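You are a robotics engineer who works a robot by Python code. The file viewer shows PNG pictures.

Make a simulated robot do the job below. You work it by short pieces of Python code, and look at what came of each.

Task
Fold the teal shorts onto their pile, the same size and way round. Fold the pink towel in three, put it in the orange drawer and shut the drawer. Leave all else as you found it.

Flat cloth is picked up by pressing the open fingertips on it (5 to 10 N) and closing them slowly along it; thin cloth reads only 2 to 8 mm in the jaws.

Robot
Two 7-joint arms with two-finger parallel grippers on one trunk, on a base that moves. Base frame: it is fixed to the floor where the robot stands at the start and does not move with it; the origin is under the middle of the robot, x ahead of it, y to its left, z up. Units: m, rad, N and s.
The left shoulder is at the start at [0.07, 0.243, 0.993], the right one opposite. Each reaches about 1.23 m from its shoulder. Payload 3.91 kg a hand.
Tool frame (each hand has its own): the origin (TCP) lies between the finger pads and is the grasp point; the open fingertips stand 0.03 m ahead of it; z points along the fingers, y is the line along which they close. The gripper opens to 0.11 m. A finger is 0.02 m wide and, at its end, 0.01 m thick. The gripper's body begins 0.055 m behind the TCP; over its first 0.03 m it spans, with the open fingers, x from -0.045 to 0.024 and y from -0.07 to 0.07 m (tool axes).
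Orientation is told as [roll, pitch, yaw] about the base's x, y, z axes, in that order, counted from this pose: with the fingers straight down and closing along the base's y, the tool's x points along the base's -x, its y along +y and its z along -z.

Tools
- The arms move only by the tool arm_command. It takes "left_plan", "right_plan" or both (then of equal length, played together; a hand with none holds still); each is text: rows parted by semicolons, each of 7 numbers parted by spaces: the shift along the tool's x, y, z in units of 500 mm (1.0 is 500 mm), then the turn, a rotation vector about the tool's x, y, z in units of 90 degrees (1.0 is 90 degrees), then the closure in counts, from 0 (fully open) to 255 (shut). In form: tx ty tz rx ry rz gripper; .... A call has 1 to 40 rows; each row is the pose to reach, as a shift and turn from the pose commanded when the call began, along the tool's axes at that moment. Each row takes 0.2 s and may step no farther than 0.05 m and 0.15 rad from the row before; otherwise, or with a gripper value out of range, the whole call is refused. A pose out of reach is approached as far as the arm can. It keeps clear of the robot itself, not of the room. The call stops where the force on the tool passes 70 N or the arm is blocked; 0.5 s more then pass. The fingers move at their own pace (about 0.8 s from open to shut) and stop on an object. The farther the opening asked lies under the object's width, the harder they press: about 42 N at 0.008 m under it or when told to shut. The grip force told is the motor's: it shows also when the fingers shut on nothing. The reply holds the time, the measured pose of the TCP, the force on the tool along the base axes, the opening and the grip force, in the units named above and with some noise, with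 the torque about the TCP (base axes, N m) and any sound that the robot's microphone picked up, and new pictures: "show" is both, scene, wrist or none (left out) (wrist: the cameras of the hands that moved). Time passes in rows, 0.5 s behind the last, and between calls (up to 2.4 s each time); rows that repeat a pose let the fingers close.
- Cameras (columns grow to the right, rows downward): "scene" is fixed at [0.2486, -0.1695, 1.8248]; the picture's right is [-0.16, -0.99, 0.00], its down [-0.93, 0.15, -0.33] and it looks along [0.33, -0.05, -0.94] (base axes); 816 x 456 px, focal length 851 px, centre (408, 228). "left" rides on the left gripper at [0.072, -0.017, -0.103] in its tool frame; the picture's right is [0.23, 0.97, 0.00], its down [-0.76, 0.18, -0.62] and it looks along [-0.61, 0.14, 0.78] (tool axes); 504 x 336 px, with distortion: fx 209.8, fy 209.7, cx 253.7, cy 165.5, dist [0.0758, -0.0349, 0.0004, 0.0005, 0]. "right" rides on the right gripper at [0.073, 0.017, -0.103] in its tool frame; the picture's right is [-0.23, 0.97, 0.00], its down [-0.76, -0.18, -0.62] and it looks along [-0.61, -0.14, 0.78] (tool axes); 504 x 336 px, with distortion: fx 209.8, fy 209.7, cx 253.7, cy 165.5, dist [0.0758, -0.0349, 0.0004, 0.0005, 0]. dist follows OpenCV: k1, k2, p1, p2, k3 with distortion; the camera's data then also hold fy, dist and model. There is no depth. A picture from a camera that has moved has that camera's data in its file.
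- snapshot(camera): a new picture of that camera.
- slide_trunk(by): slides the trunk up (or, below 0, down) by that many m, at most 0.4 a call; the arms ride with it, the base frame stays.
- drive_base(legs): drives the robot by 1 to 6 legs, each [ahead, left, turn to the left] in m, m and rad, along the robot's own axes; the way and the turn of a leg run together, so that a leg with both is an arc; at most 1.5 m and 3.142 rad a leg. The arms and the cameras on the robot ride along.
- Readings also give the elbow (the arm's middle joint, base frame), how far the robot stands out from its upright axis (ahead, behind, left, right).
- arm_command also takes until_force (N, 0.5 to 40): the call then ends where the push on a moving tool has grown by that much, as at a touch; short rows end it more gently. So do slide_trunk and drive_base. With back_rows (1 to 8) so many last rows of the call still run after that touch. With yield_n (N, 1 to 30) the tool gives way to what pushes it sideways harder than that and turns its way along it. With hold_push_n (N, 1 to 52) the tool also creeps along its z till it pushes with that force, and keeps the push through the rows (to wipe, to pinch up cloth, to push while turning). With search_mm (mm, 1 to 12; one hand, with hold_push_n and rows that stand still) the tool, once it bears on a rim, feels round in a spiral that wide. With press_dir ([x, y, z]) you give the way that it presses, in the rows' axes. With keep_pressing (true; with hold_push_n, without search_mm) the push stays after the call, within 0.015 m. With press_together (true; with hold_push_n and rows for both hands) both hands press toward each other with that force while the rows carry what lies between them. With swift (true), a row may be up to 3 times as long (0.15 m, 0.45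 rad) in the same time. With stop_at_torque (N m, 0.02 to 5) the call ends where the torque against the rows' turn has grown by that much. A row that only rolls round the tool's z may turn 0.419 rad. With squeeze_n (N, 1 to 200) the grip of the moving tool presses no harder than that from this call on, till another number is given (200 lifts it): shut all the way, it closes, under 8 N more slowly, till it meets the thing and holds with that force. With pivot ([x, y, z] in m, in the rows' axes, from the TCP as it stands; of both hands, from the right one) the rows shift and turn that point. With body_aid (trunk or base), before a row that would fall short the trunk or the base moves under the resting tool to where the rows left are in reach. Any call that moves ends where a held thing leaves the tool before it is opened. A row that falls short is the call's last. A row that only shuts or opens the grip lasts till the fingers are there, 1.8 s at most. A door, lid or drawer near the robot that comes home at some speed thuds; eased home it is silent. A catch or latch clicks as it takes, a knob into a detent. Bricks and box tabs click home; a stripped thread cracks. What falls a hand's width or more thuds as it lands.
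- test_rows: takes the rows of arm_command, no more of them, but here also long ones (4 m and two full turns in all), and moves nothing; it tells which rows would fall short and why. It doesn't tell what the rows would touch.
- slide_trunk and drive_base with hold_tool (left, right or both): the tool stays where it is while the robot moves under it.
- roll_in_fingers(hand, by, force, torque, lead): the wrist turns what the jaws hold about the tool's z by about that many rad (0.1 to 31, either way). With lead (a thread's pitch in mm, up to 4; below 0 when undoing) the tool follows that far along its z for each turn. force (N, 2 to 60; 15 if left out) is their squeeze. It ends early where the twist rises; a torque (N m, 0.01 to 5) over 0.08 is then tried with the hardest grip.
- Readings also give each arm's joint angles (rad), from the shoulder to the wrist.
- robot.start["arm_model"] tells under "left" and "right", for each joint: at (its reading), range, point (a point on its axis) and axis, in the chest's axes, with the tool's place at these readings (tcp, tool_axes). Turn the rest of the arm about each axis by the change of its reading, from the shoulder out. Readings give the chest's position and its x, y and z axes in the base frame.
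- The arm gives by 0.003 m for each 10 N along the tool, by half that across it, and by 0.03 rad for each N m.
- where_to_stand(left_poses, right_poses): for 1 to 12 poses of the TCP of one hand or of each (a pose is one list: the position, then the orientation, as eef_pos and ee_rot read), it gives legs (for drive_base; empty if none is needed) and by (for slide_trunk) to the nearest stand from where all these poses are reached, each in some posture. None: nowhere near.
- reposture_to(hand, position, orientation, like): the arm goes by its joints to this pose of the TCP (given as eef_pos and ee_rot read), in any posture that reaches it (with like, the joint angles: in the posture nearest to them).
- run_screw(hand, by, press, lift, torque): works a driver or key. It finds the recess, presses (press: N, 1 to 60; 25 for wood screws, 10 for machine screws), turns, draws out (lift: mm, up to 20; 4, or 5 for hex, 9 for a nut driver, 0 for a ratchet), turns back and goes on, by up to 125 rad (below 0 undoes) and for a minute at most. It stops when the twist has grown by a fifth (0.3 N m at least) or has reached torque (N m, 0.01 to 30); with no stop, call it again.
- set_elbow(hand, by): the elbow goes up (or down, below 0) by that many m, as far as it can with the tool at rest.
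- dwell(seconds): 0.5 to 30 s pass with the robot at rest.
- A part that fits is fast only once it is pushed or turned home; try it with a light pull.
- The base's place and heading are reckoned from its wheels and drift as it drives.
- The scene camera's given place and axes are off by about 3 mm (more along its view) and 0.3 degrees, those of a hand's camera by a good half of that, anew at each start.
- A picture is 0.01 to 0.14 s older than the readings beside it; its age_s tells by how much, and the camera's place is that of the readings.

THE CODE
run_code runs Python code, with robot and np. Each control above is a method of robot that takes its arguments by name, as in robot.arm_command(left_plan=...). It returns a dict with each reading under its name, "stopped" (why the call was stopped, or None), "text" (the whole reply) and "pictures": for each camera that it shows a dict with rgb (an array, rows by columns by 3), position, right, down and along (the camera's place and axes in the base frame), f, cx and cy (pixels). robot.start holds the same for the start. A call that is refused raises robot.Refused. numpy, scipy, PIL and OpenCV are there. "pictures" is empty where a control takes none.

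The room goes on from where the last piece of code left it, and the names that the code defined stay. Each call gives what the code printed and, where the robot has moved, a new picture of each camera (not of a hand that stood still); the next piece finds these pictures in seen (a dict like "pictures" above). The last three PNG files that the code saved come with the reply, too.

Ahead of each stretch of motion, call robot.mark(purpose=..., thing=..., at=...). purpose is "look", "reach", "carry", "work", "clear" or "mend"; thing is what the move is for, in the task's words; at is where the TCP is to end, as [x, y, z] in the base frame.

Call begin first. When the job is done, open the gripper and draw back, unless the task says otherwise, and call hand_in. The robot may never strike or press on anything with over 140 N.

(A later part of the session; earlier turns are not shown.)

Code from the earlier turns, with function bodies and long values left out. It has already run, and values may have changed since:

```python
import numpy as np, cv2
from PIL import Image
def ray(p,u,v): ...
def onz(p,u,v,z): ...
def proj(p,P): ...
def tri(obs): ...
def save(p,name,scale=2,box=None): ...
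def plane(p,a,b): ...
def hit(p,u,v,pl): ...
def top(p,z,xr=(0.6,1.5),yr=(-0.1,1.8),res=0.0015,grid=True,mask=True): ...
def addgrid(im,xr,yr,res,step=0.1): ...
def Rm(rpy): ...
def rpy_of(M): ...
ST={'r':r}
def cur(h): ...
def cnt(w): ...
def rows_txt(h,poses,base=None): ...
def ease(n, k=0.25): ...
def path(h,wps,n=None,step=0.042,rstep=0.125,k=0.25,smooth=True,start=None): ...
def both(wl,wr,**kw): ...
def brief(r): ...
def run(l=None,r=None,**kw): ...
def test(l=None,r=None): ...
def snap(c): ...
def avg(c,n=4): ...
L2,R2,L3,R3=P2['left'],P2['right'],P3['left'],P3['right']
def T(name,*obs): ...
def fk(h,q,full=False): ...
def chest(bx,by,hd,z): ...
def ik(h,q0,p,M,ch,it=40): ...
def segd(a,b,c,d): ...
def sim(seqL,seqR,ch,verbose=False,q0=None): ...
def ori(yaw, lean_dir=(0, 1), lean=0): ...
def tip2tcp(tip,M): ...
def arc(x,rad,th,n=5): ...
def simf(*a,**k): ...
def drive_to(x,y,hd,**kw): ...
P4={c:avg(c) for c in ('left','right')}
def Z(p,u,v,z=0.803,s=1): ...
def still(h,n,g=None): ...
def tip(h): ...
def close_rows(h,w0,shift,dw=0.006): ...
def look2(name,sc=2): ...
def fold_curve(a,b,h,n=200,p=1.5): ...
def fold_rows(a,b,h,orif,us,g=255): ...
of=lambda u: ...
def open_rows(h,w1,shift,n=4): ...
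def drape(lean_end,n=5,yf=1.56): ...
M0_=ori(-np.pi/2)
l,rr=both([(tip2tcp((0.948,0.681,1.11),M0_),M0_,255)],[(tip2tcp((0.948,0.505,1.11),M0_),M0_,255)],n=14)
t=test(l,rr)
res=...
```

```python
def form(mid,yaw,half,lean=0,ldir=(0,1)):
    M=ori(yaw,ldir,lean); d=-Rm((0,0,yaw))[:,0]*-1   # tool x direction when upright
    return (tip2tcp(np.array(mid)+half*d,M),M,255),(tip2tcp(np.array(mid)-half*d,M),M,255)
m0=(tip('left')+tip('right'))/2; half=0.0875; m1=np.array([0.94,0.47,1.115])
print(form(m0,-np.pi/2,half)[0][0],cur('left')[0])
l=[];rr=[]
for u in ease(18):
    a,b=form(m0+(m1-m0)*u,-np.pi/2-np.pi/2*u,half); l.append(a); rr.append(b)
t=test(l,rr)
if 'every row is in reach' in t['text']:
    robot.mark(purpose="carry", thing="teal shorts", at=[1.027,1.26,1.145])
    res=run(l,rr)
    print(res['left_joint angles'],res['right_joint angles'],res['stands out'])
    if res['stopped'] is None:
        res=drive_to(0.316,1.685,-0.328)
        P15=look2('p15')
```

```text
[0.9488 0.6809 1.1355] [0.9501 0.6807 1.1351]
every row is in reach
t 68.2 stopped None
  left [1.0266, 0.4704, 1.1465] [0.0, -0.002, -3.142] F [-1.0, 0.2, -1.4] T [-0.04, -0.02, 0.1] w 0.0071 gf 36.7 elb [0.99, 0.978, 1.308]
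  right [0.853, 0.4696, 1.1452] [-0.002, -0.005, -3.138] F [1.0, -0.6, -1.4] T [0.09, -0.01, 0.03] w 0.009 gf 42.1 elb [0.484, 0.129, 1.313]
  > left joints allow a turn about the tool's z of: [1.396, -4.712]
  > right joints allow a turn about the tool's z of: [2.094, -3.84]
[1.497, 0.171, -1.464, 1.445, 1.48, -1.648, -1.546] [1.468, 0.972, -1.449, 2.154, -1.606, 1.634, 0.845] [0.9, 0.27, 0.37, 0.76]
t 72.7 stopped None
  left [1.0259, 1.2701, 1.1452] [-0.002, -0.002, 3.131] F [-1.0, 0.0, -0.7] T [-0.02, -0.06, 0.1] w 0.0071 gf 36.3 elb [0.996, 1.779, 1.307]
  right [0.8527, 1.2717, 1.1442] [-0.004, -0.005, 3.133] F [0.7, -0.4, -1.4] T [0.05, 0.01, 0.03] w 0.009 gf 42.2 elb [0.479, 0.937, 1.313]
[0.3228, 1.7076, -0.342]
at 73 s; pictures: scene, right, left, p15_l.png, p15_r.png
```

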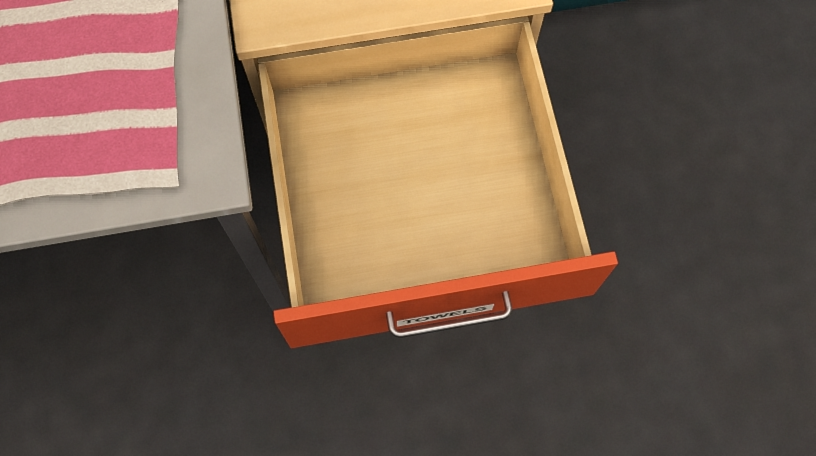

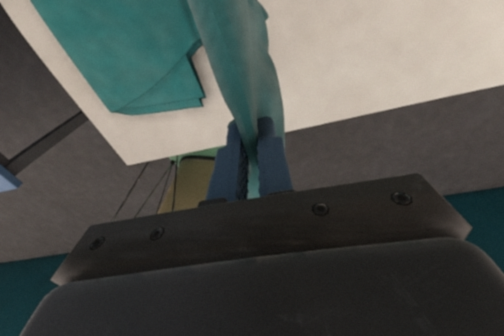

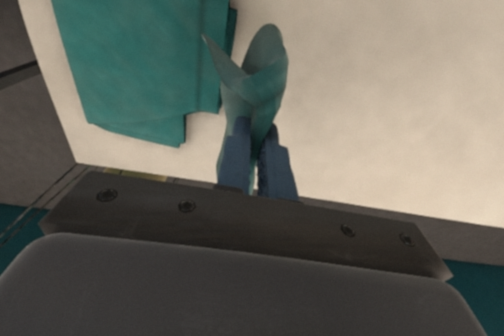

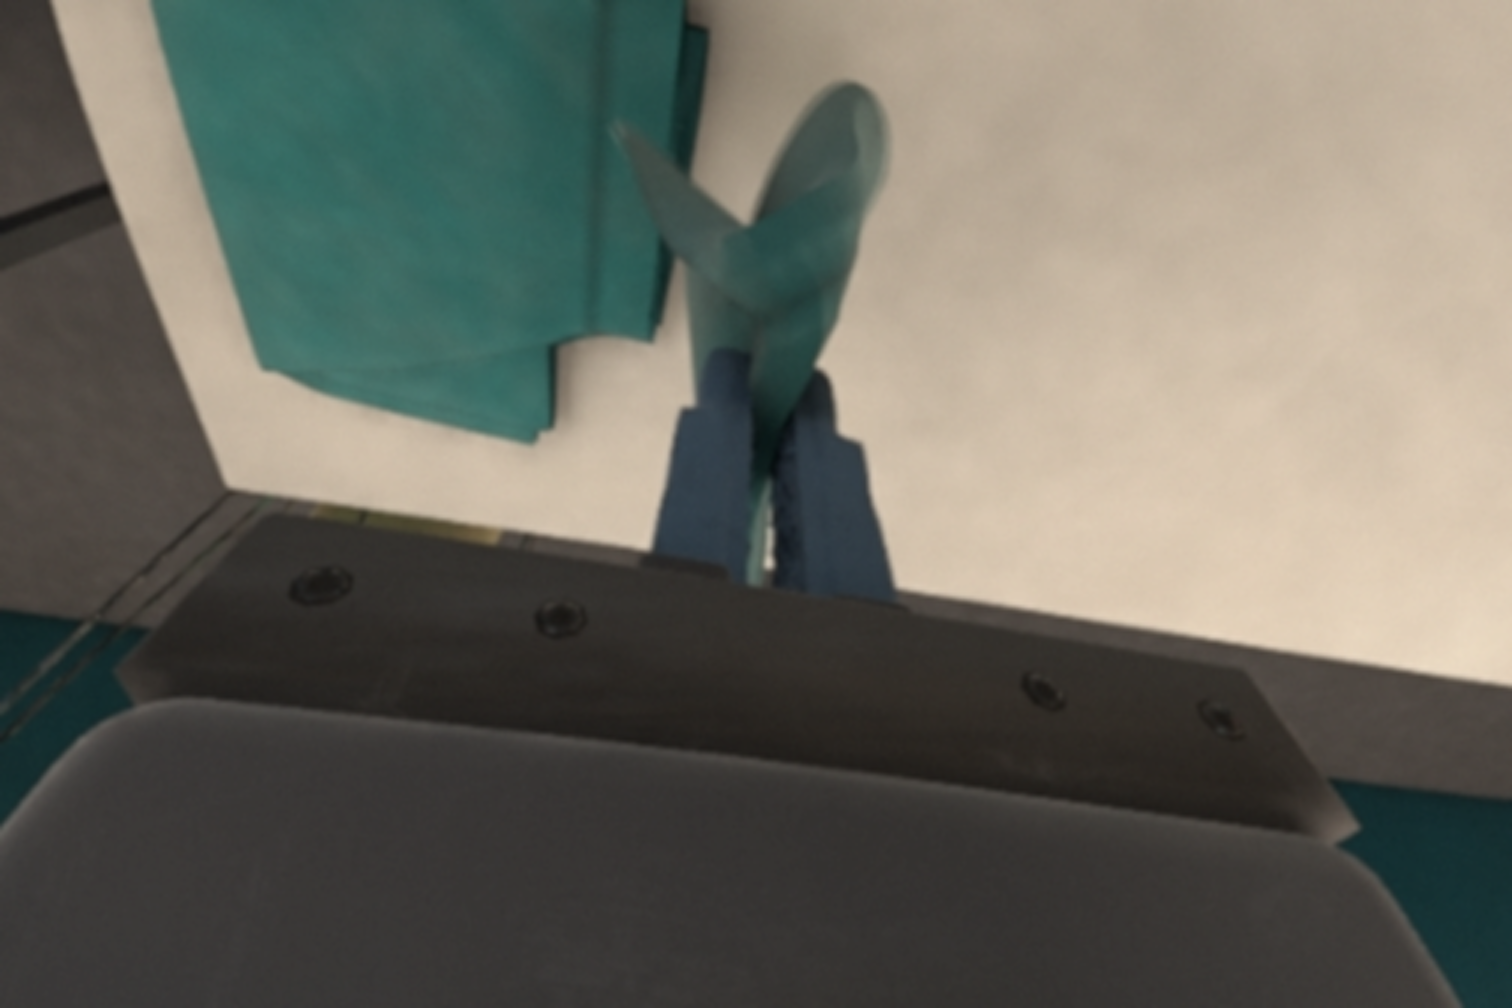

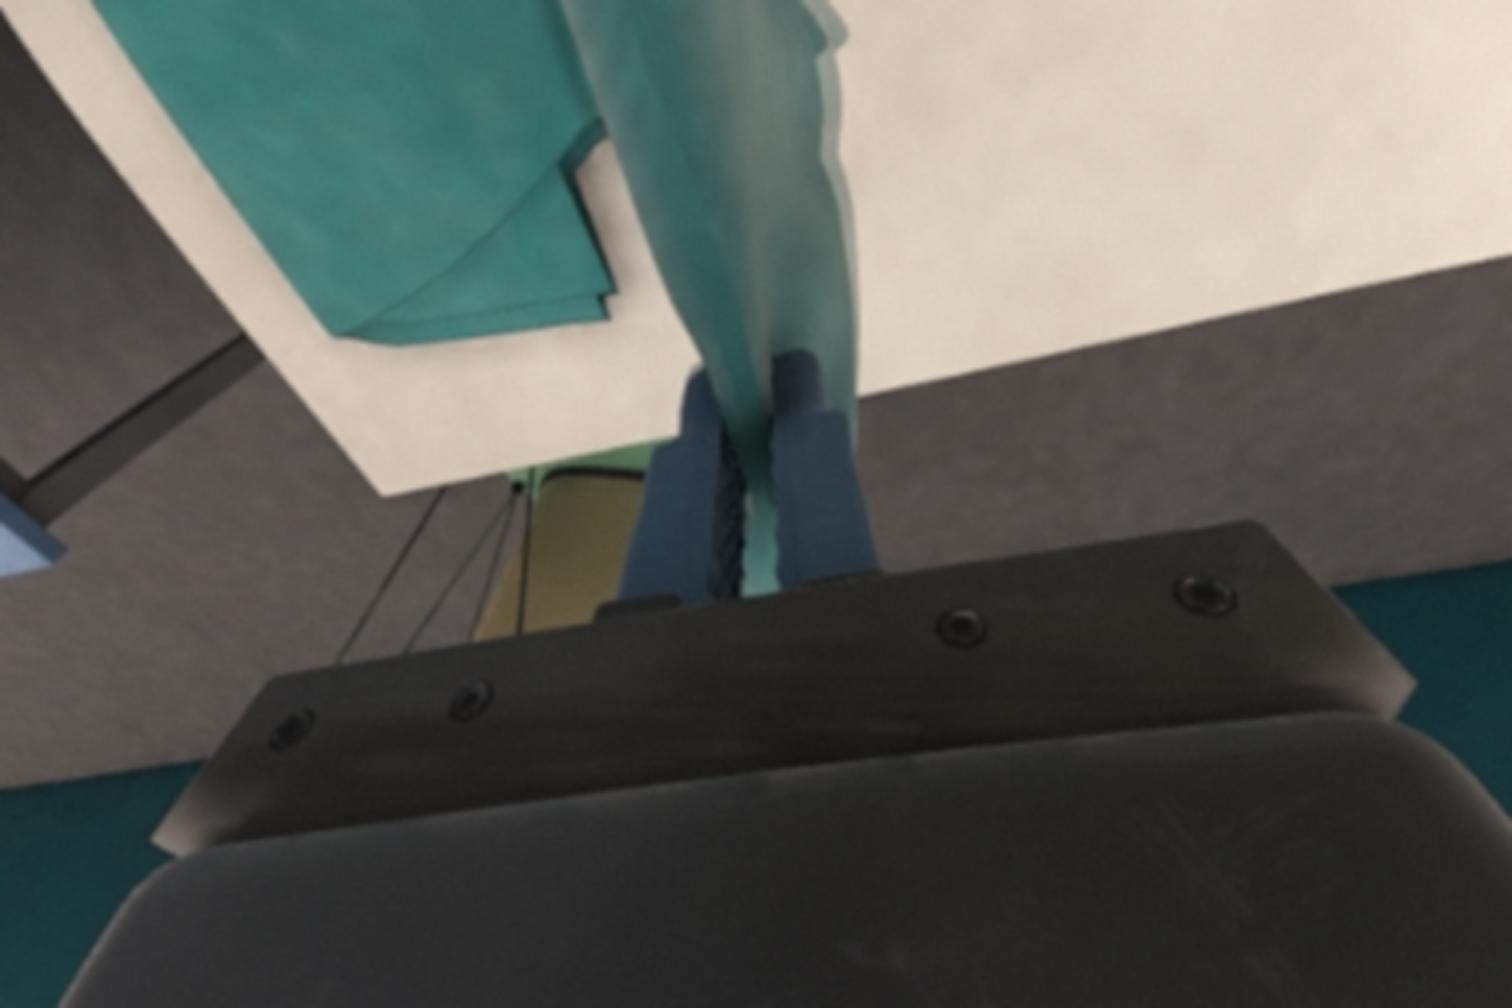

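```python
A,B=P15['left'],P15['right']
T('fold near corner',(A,263,368),(B,333,335))
T('fold near corner +L3',(A,263,368),(B,333,335),(L3,997,265))
T('hem corner low',(A,534,442),(B,605,320))
T('hem corner low +L3',(A,534,442),(B,605,320),(L3,740,137))
T('table corner',(A,226,490),(B,383,497))
print('table corner z=.8',Z(A,226,490,0.8,3),Z(B,383,497,0.8,3),'was',Z(L3,1201,31,0.80,3))
for z in (0.822,0.828):
    print(z,'A',[Z(A,u,v,z,3)[:2].round(3).tolist() for u,v in [(263,368),(153,0),(651,342),(684,0),(534,442)]])
    print(z,'L3',[Z(L3,u,v,z,3)[:2].round(3).tolist() for u,v in [(997,265),(875,594),(582,311),(562,543),(740,137)]])
Image.fromarray(top(A,0.826,(0.62,1.18),(1.15,1.72),0.0007)).save('t15.png')
def lay(h,lean,yf=1.558,k=1.17,xm=0.941):
    return form((xm,yf-k*(h-0.014),0.827+h),-np.pi,half,lean)
hs=0.272-(0.272-0.014)*ease(20,0.2)
l=[];rr=[]
for h in hs:
    a,b=lay(h,0.05+0.95*(0.272-h)/0.258); l.append(a); rr.append(b)
t=test(l,rr)
bx,by,hd=ST['r']['robot x, y, heading']
print(simf([x[:2] for x in l[::4]]+[l[-1][:2]],[x[:2] for x in rr[::4]]+[rr[-1][:2]],chest(bx,by,hd,1.342),verbose=True))
```

```text
fold near corner [0.8077 1.5924 0.8279] [[-0.6, 0.2], [0.5, -0.3]]
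fold near corner +L3 [0.8085 1.5889 0.8302] [[0.4, 0.7], [1.2, -0.5], [1.2, 1.0]]
hem corner low [0.7687 1.4129 0.8059] [[-0.8, 0.2], [0.7, -0.4]]
hem corner low +L3 [0.7733 1.4088 0.8149] [[-0.1, 1.0], [0.9, -1.2], [1.3, 0.6]]
table corner [0.6575 1.6695 0.8036] [[-0.2, 0.1], [0.1, -0.1]]
table corner z=.8 [0.6543 1.672  0.8   ] [0.6551 1.6734 0.8   ] was [0.6597 1.6662 0.8   ]
0.822 A [[0.804, 1.595], [1.021, 1.598], [0.889, 1.324], [1.082, 1.327], [0.781, 1.407]]
0.822 L3 [[0.808, 1.589], [1.083, 1.592], [0.896, 1.323], [1.083, 1.324], [0.773, 1.406]]
0.828 A [[0.808, 1.591], [1.023, 1.593], [0.892, 1.324], [1.082, 1.326], [0.786, 1.405]]
0.828 L3 [[0.807, 1.587], [1.079, 1.589], [0.894, 1.324], [1.079, 1.325], [0.773, 1.406]]
every row is in reach
[ 1.55  0.15 -1.6   1.4   1.56 -1.47 -1.56] [1.   1.78 1.33] [ 1.6   0.98 -1.67  2.13 -1.64  1.55  0.81] [0.48 0.94 1.35] 0.18
[ 1.47  0.33 -1.6   1.6   1.46 -1.27 -1.53] [1.01 1.87 1.29] [ 1.65  0.81 -1.84  2.16 -1.77  1.57  1.03] [0.56 0.98 1.37] 0.17
[ 1.34  0.54 -1.58  1.77  1.34 -1.02 -1.55] [1.   1.99 1.23] [ 1.67  0.54 -2.02  2.14 -1.86  1.63  1.29] [0.68 1.06 1.37] 0.17
[ 1.18  0.72 -1.56  1.86  1.28 -0.74 -1.67] [0.96 2.09 1.18] [ 1.66  0.23 -2.18  2.03 -1.83  1.69  1.5 ] [0.78 1.19 1.37] 0.17
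[ 1.04  0.86 -1.55  1.85  1.46 -0.42 -1.99] [0.91 2.17 1.15] [ 1.58 -0.04 -2.29  1.85 -1.75  1.79  1.61] [0.84 1.32 1.33] 0.17
[ 0.85  0.9  -1.39  1.83  1.64 -0.4  -2.29] [0.87 2.2  1.1 ] [ 1.53 -0.14 -2.33  1.75 -1.72  1.84  1.63] [0.85 1.37 1.3 ] 0.17
(0.0, 0.16, 0.17)
at 76 s; pictures: scene, t15.png
```

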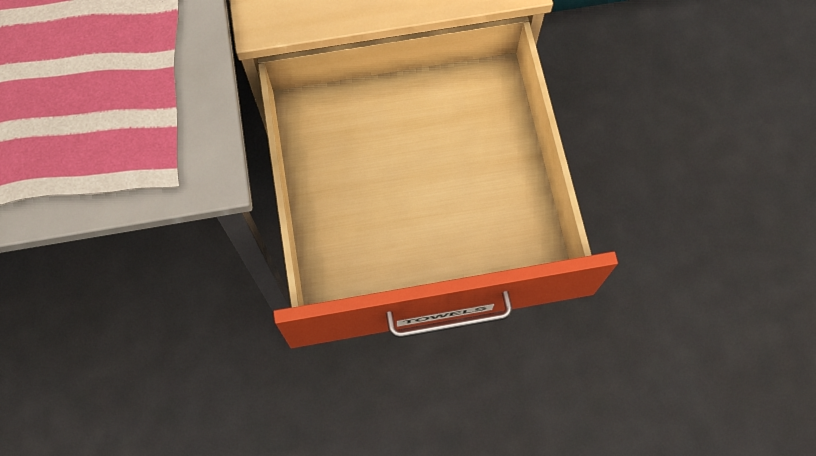

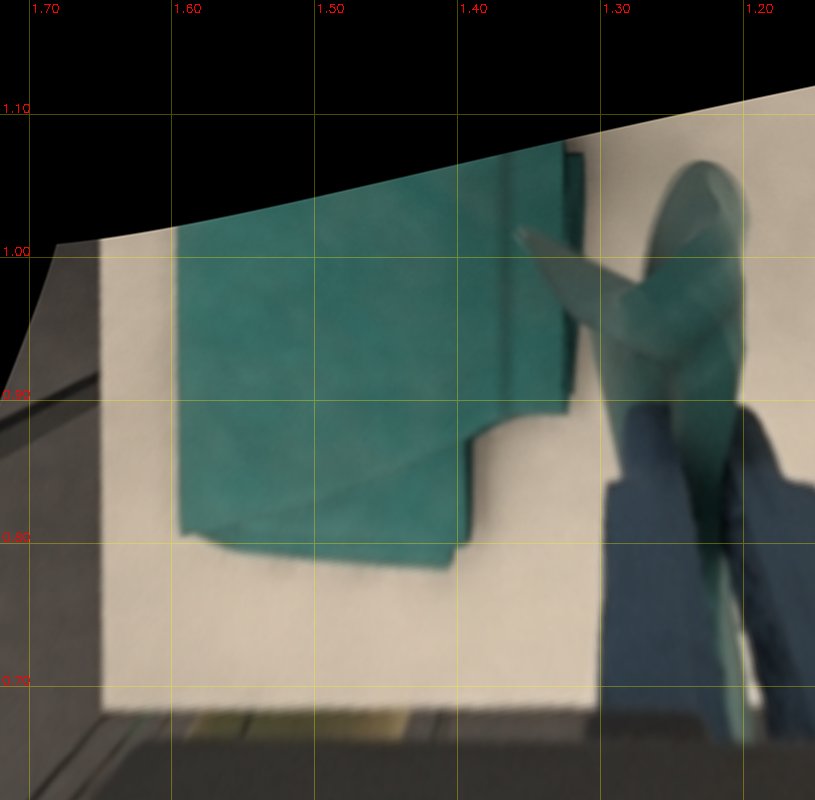

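```python
for z in (0.4,0.5,0.6,0.7,0.8):
    print(z,'B corner',Z(B,52,566,z,3)[:2].round(3),'L3 edge',Z(L3,1270,680,z,3)[:2].round(3),Z(L3,1511,372,z,3)[:2].round(3),'L2 corner',Z(L2,1468,708,z,3)[:2].round(3),'yellow',Z(L3,1495,582,z,3)[:2].round(3))
save(L3,'z1.png',8,(420,100,504,300)); save(P4['left'],'z2.png',3)
for z in (0.7,0.8,0.9,1.0,1.1): print(z,proj(L3,[(0.9,2.2,z),(1.0,2.05,z)]).round(0).tolist(),proj(B,[(0.9,2.2,z)]).round(0).tolist())
```

```text
0.4 B corner [0.411 2.714] L3 edge [1.404 2.543] [0.808 2.551] L2 corner [1.779 2.882] yellow [1.13  2.803]
0.5 B corner [0.471 2.542] L3 edge [1.333 2.412] [0.806 2.418] L2 corner [1.672 2.668] yellow [1.09  2.641]
0.6 B corner [0.532 2.371] L3 edge [1.262 2.28 ] [0.804 2.286] L2 corner [1.565 2.453] yellow [1.051 2.48 ]
0.7 B corner [0.593 2.199] L3 edge [1.191 2.149] [0.801 2.153] L2 corner [1.458 2.238] yellow [1.012 2.318]
0.8 B corner [0.653 2.028] L3 edge [1.12  2.017] [0.799 2.021] L2 corner [1.351 2.024] yellow [0.972 2.157]
0.7 [[493.0, 158.0], [430.0, 177.0]] [[-63.0, 113.0]]
0.8 [[529.0, 174.0], [459.0, 196.0]] [[-75.0, 133.0]]
0.9 [[568.0, 195.0], [496.0, 221.0]] [[-24.0, 158.0]]
1.0 [[579.0, 216.0], [542.0, 254.0]] [[311.0, 164.0]]
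1.1 [[352.0, 187.0], [563.0, 284.0]] [[2141.0, -37.0]]
at 76 s; pictures: z1.png, z2.png
```

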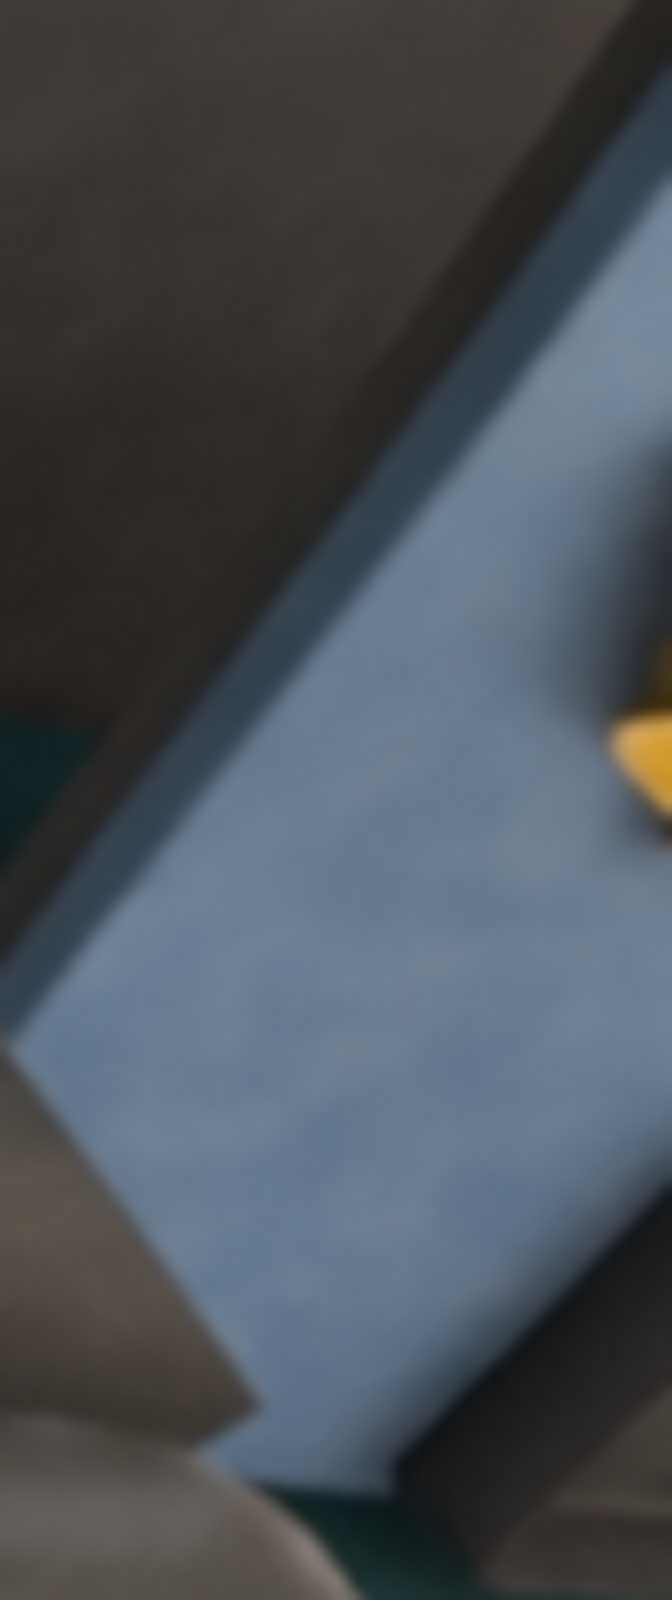

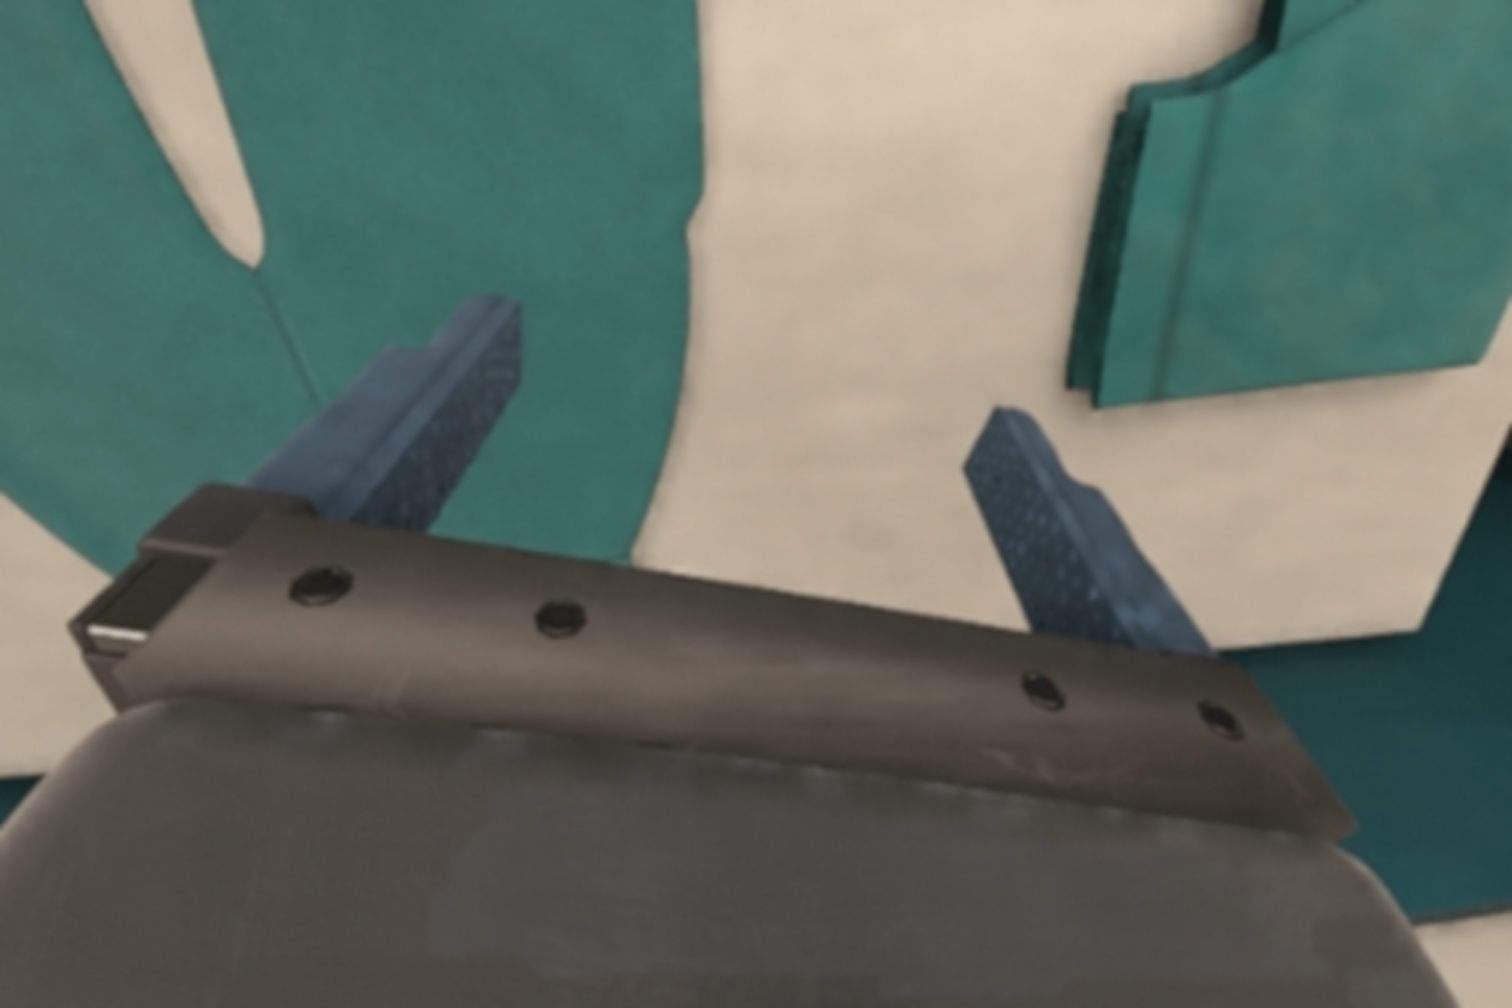

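```python
def lay(h,lean,yf=1.560,k=1.17,xm=0.944):
    return form((xm,yf-k*(h-0.017),0.828+h),-np.pi,half,lean)
m0=(tip('left')+tip('right'))/2; print(m0)
l=[];rr=[]
H0=m0[2]-0.828
for u in ease(15,0.2):
    h=H0+(0.085-H0)*u; f=(H0-h)/(H0-0.017)
    y=1.560-1.17*(h-0.017); y=max(y,m0[1]+ (0.0 if u<0.12 else 0))
    x=m0[0]+(0.944-m0[0])*min(1,u*4)
    a,b=form((x,y,0.828+h),-np.pi,half,0.95*f); l.append(a); rr.append(b)
t=test(l,rr)
if 'every row is in reach' in t['text']:
    robot.mark(purpose="carry", thing="teal shorts", at=[1.031,1.585,0.862])
    res=run(l,rr); print(tip('left'),tip('right')); P16=look2('p16')
```

```text
[0.9392 1.271  1.1147]
every row is in reach
t 81.3 stopped None
  left [1.0314, 1.5037, 0.9353] [0.707, 0.0, 3.138] F [-1.1, 0.2, -0.6] T [0.03, 0.1, -0.05] w 0.0069 gf 36.2 elb [0.923, 2.117, 1.131]
  right [0.857, 1.5035, 0.9354] [0.716, 0.003, 3.14] F [1.8, -0.5, -0.9] T [0.02, 0.03, 0.0] w 0.0087 gf 41.7 elb [0.786, 1.196, 1.329]
  > left joints allow a turn about the tool's z of: [1.222, -5.411]
  > right joints allow a turn about the tool's z of: [1.571, -4.538]
[1.0313 1.4842 0.9125] [0.857  1.4838 0.9128]
at 82 s; pictures: scene, right, left, p16_l.png, p16_r.png
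```

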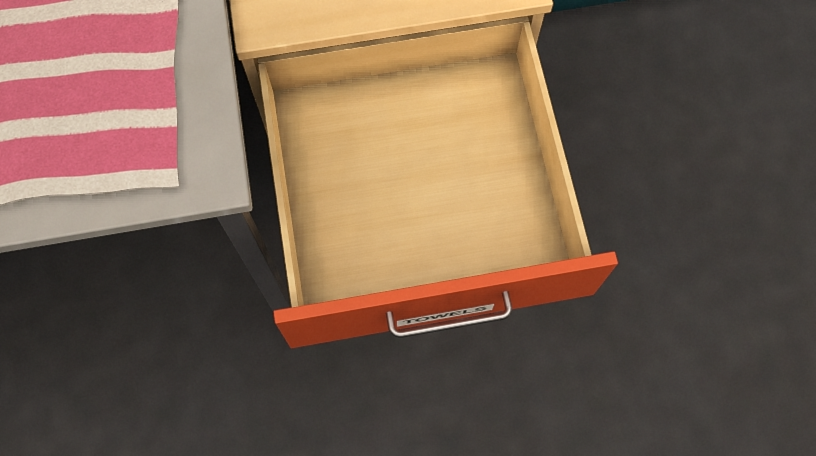

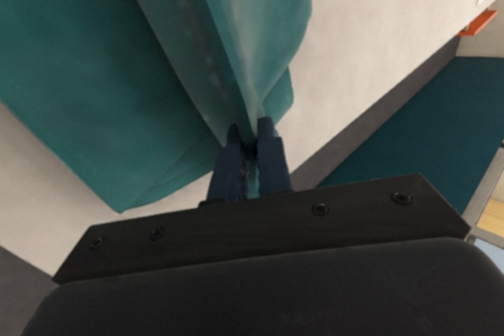

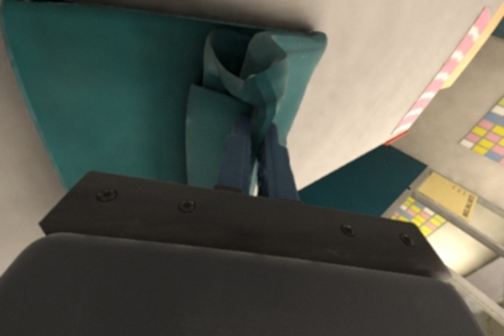

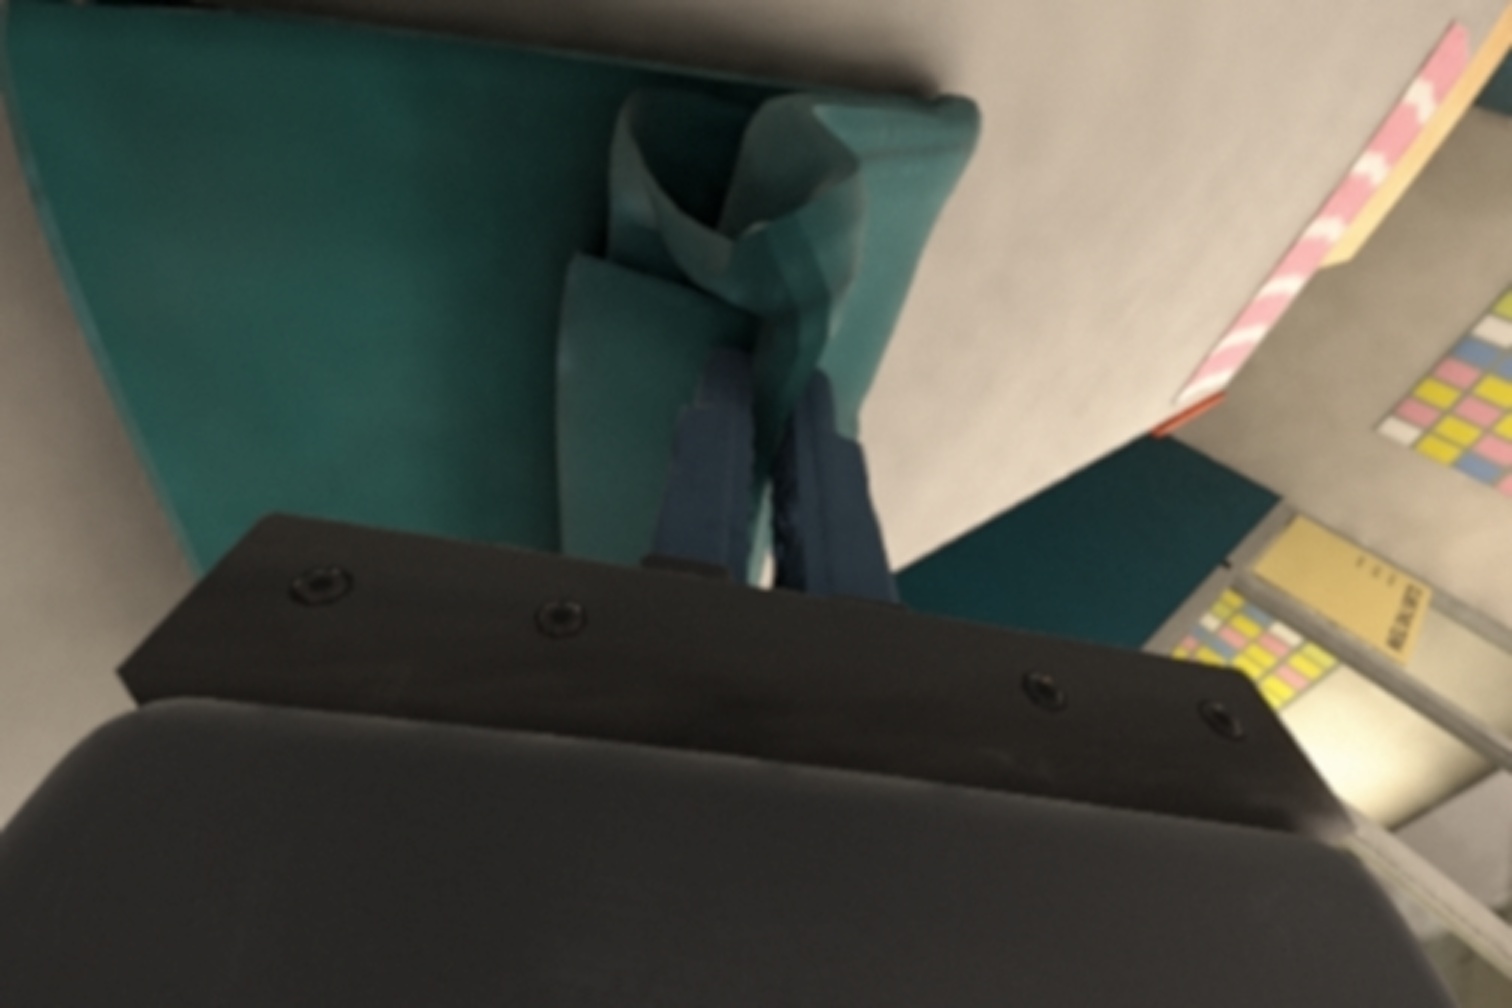

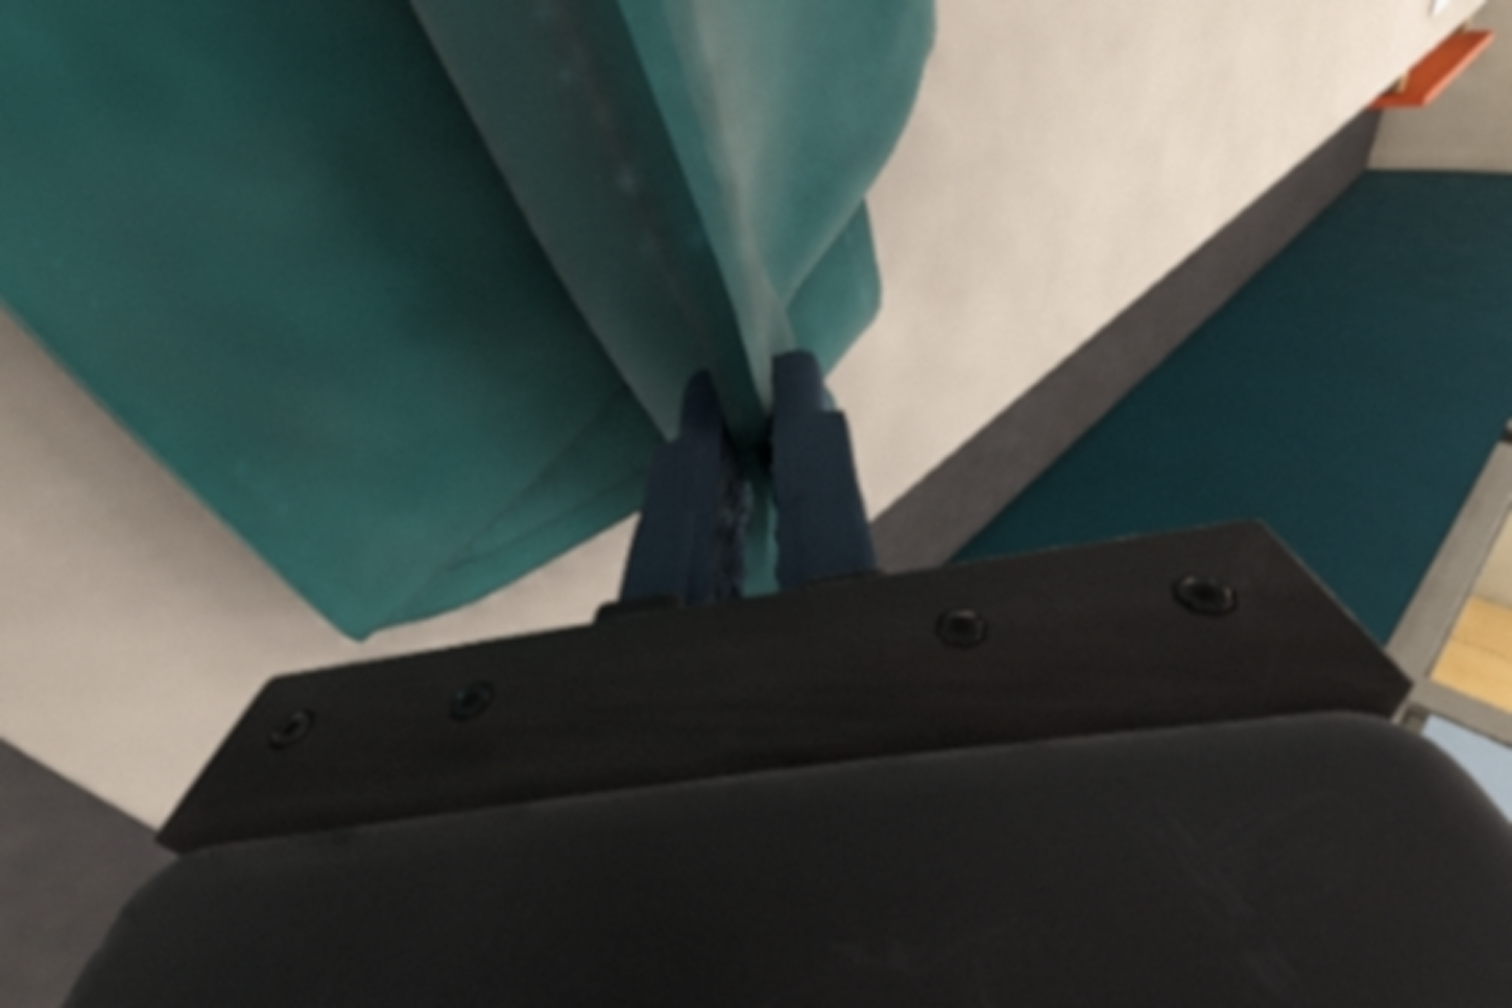

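```python
robot.mark(purpose="carry", thing="teal shorts", at=[1.031,1.585,0.862])
res=robot.set_elbow(hand='left',by=0.13); ST['r']=res; brief(res)
m0=(tip('left')+tip('right'))/2; m1=np.array([0.944,1.560,0.845])
l=[];rr=[]
for u in ease(8,0.25):
    a,b=form(m0+(m1-m0)*u,-np.pi,half,0.71+0.27*u); l.append(a); rr.append(b)
t=test(l,rr)
if 'every row is in reach' in t['text']:
    res=run(l,rr); print(tip('left'),tip('right')); P17=look2('p17')
```

```text
t 83.4 stopped None
  left [1.0324, 1.5035, 0.9357] [0.714, -0.002, 3.138] F [-2.0, 0.2, -0.4] T [0.06, 0.08, -0.06] w 0.0069 gf 35.8 elb [0.972, 2.096, 1.263]
  right [0.8575, 1.5029, 0.9364] [0.714, 0.003, 3.138] F [2.6, -0.3, -0.4] T [0.06, 0.05, -0.02] w 0.0087 gf 41.6 elb [0.786, 1.196, 1.33]
every row is in reach
t 85.6 stopped None
  left [1.0318, 1.5857, 0.8618] [0.981, 0.002, -3.14] F [-3.1, 0.7, 2.0] T [0.01, 0.06, -0.08] w 0.0069 gf 36.2 elb [0.913, 2.182, 1.191]
  right [0.856, 1.5846, 0.8614] [0.983, -0.003, -3.136] F [3.6, -0.4, 0.3] T [0.02, -0.01, 0.05] w 0.008 gf 39.3 elb [0.841, 1.363, 1.3]
  > left joints allow a turn about the tool's z of: [0.698, -6.109]
  > right joints allow a turn about the tool's z of: [1.396, -4.538]
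[1.0319 1.5608 0.8451] [0.8561 1.5596 0.8448]
at 86 s; pictures: scene, right, left, p17_l.png, p17_r.png
```

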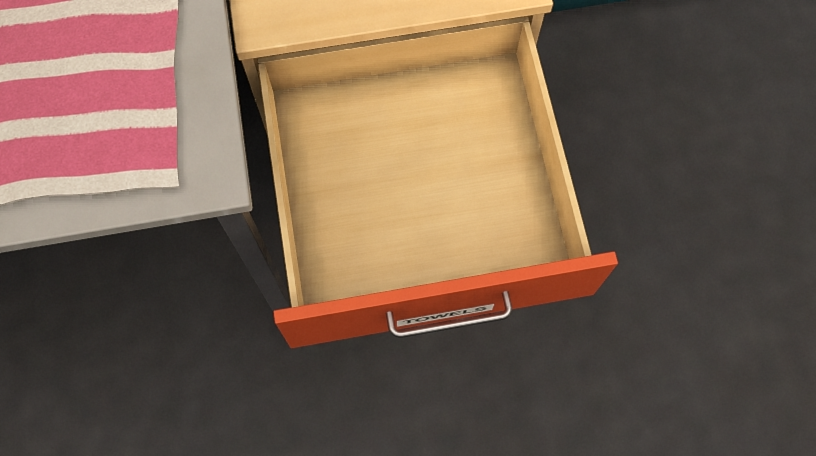

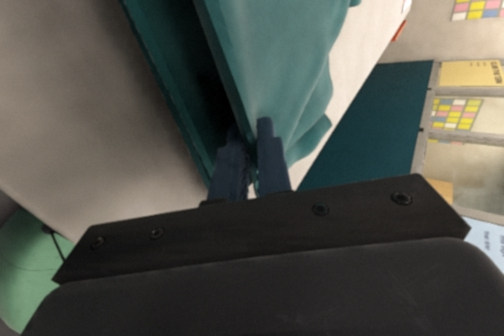

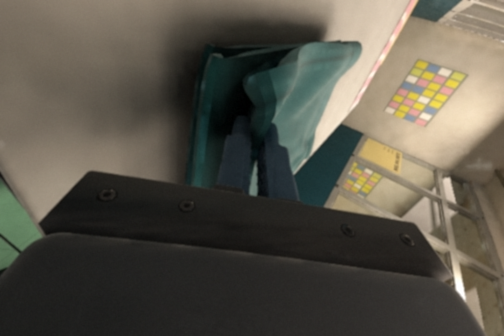

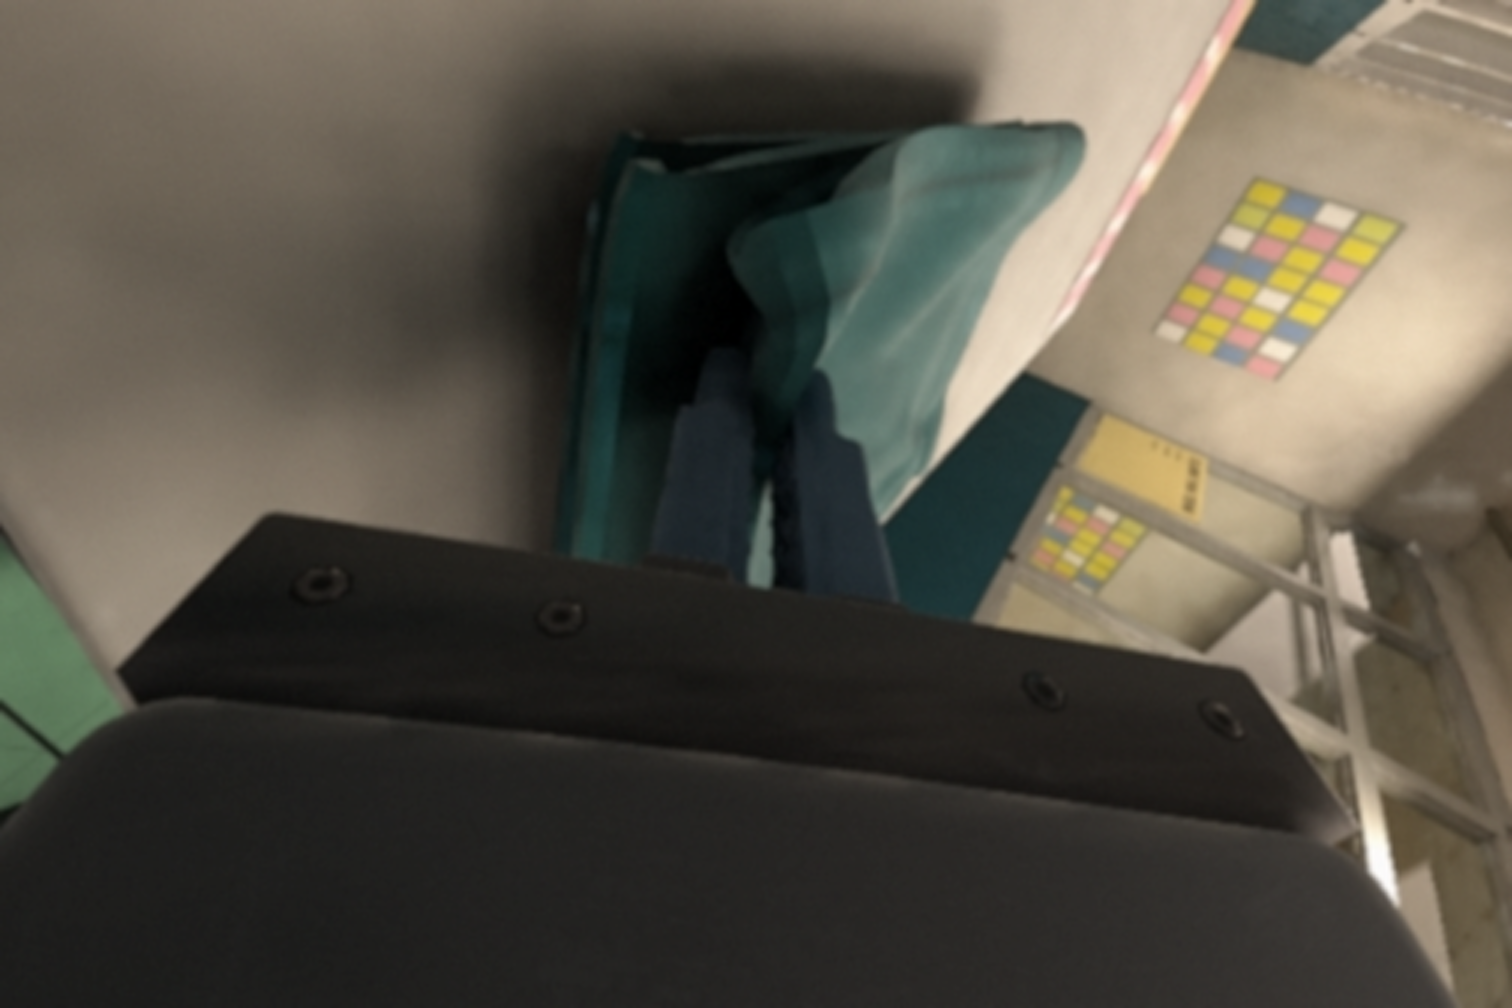

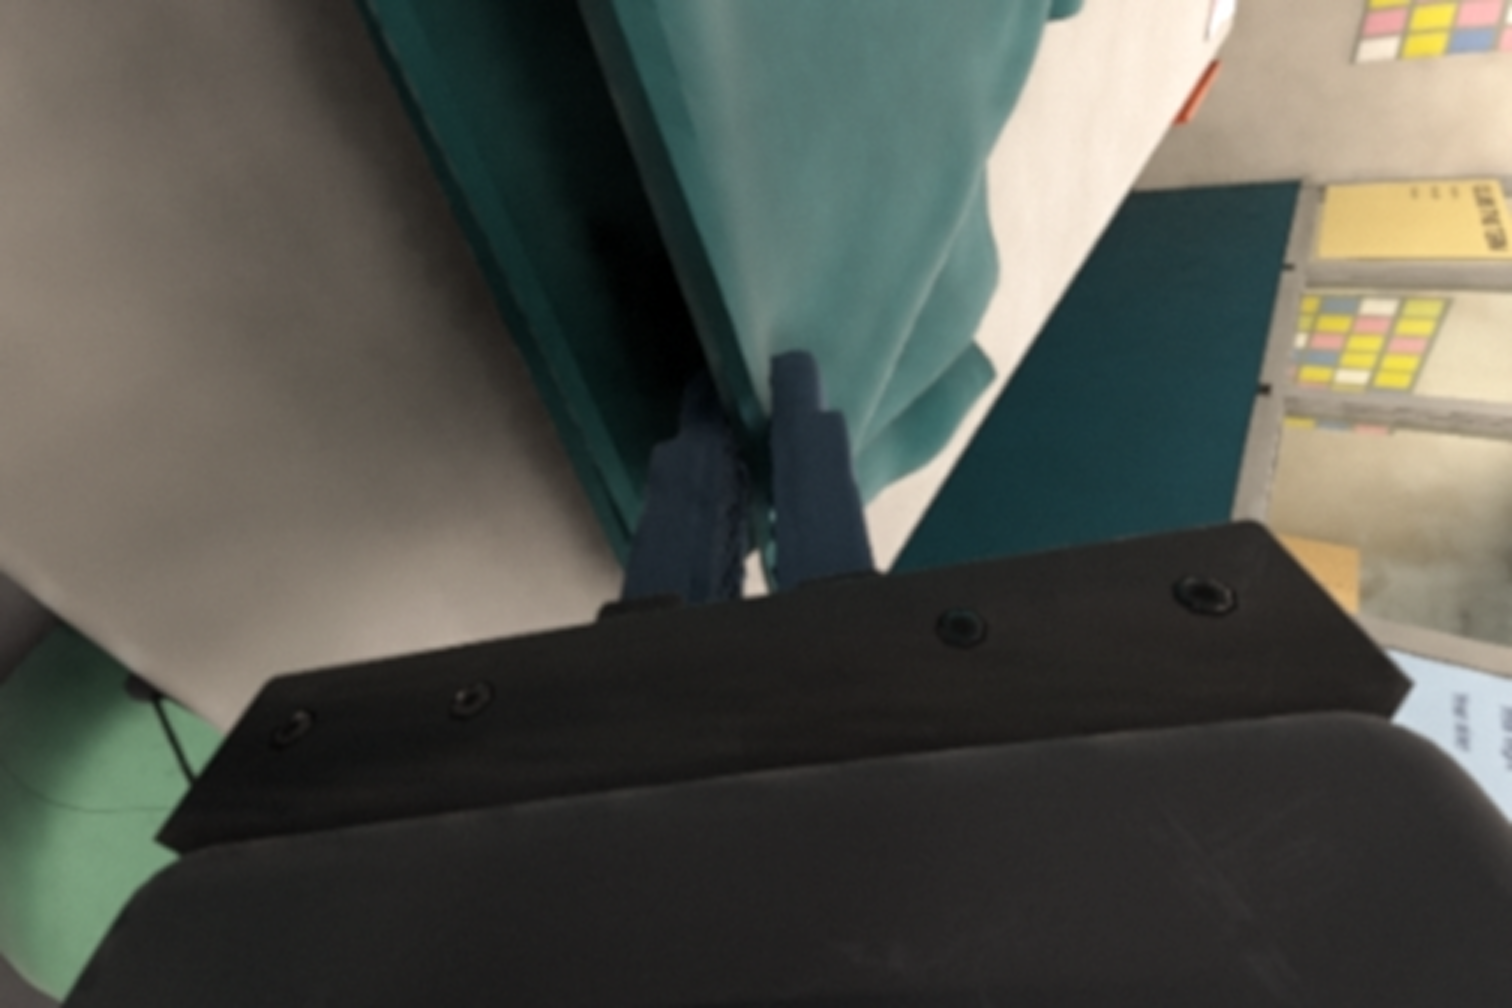

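```python
A,B=P17['left'],P17['right']
print(A['position'],B['position'])
print('pile corners proj',proj(A,[(1.081,1.325,0.828),(1.081,1.592,0.828),(1.081,1.325,0.84),(1.081,1.34,0.84),(1.081,1.31,0.84)])*3+1)
for z in (0.83,0.84,0.85): print(z,Z(A,1080,130,z,3),Z(A,1025,122,z,3),Z(A,945,400,z,3),Z(B,1080,10,z,3),Z(B,995,378,z,3),Z(B,998,275,z,3))
save(A,'z1.png',7,(190,20,390,200))
```

```text
[1.1042 1.681  0.9062] [0.9282 1.663  0.9325]
pile corners proj [[1032.6167  129.8827]
 [ 636.7756  138.1009]
 [1057.7049  137.8475]
 [1050.3726  138.4339]
 [1064.5185  137.3023]]
0.83 [1.0807 1.2192 0.83  ] [1.0847 1.3539 0.83  ] [0.9051 1.2339 0.83  ] [0.8804 1.2301 0.83  ] [0.7375 1.3515 0.83  ] [0.7939 1.3487 0.83  ]
0.84 [1.0838 1.2798 0.84  ] [1.0872 1.3969 0.84  ] [0.9312 1.2926 0.84  ] [0.885  1.2723 0.84  ] [0.7561 1.3818 0.84  ] [0.807  1.3794 0.84  ]
0.85 [1.0869 1.3404 0.85  ] [1.0898 1.4398 0.85  ] [0.9574 1.3512 0.85  ] [0.8897 1.3145 0.85  ] [0.7747 1.4122 0.85  ] [0.8201 1.41   0.85  ]
at 86 s; pictures: z1.png
```

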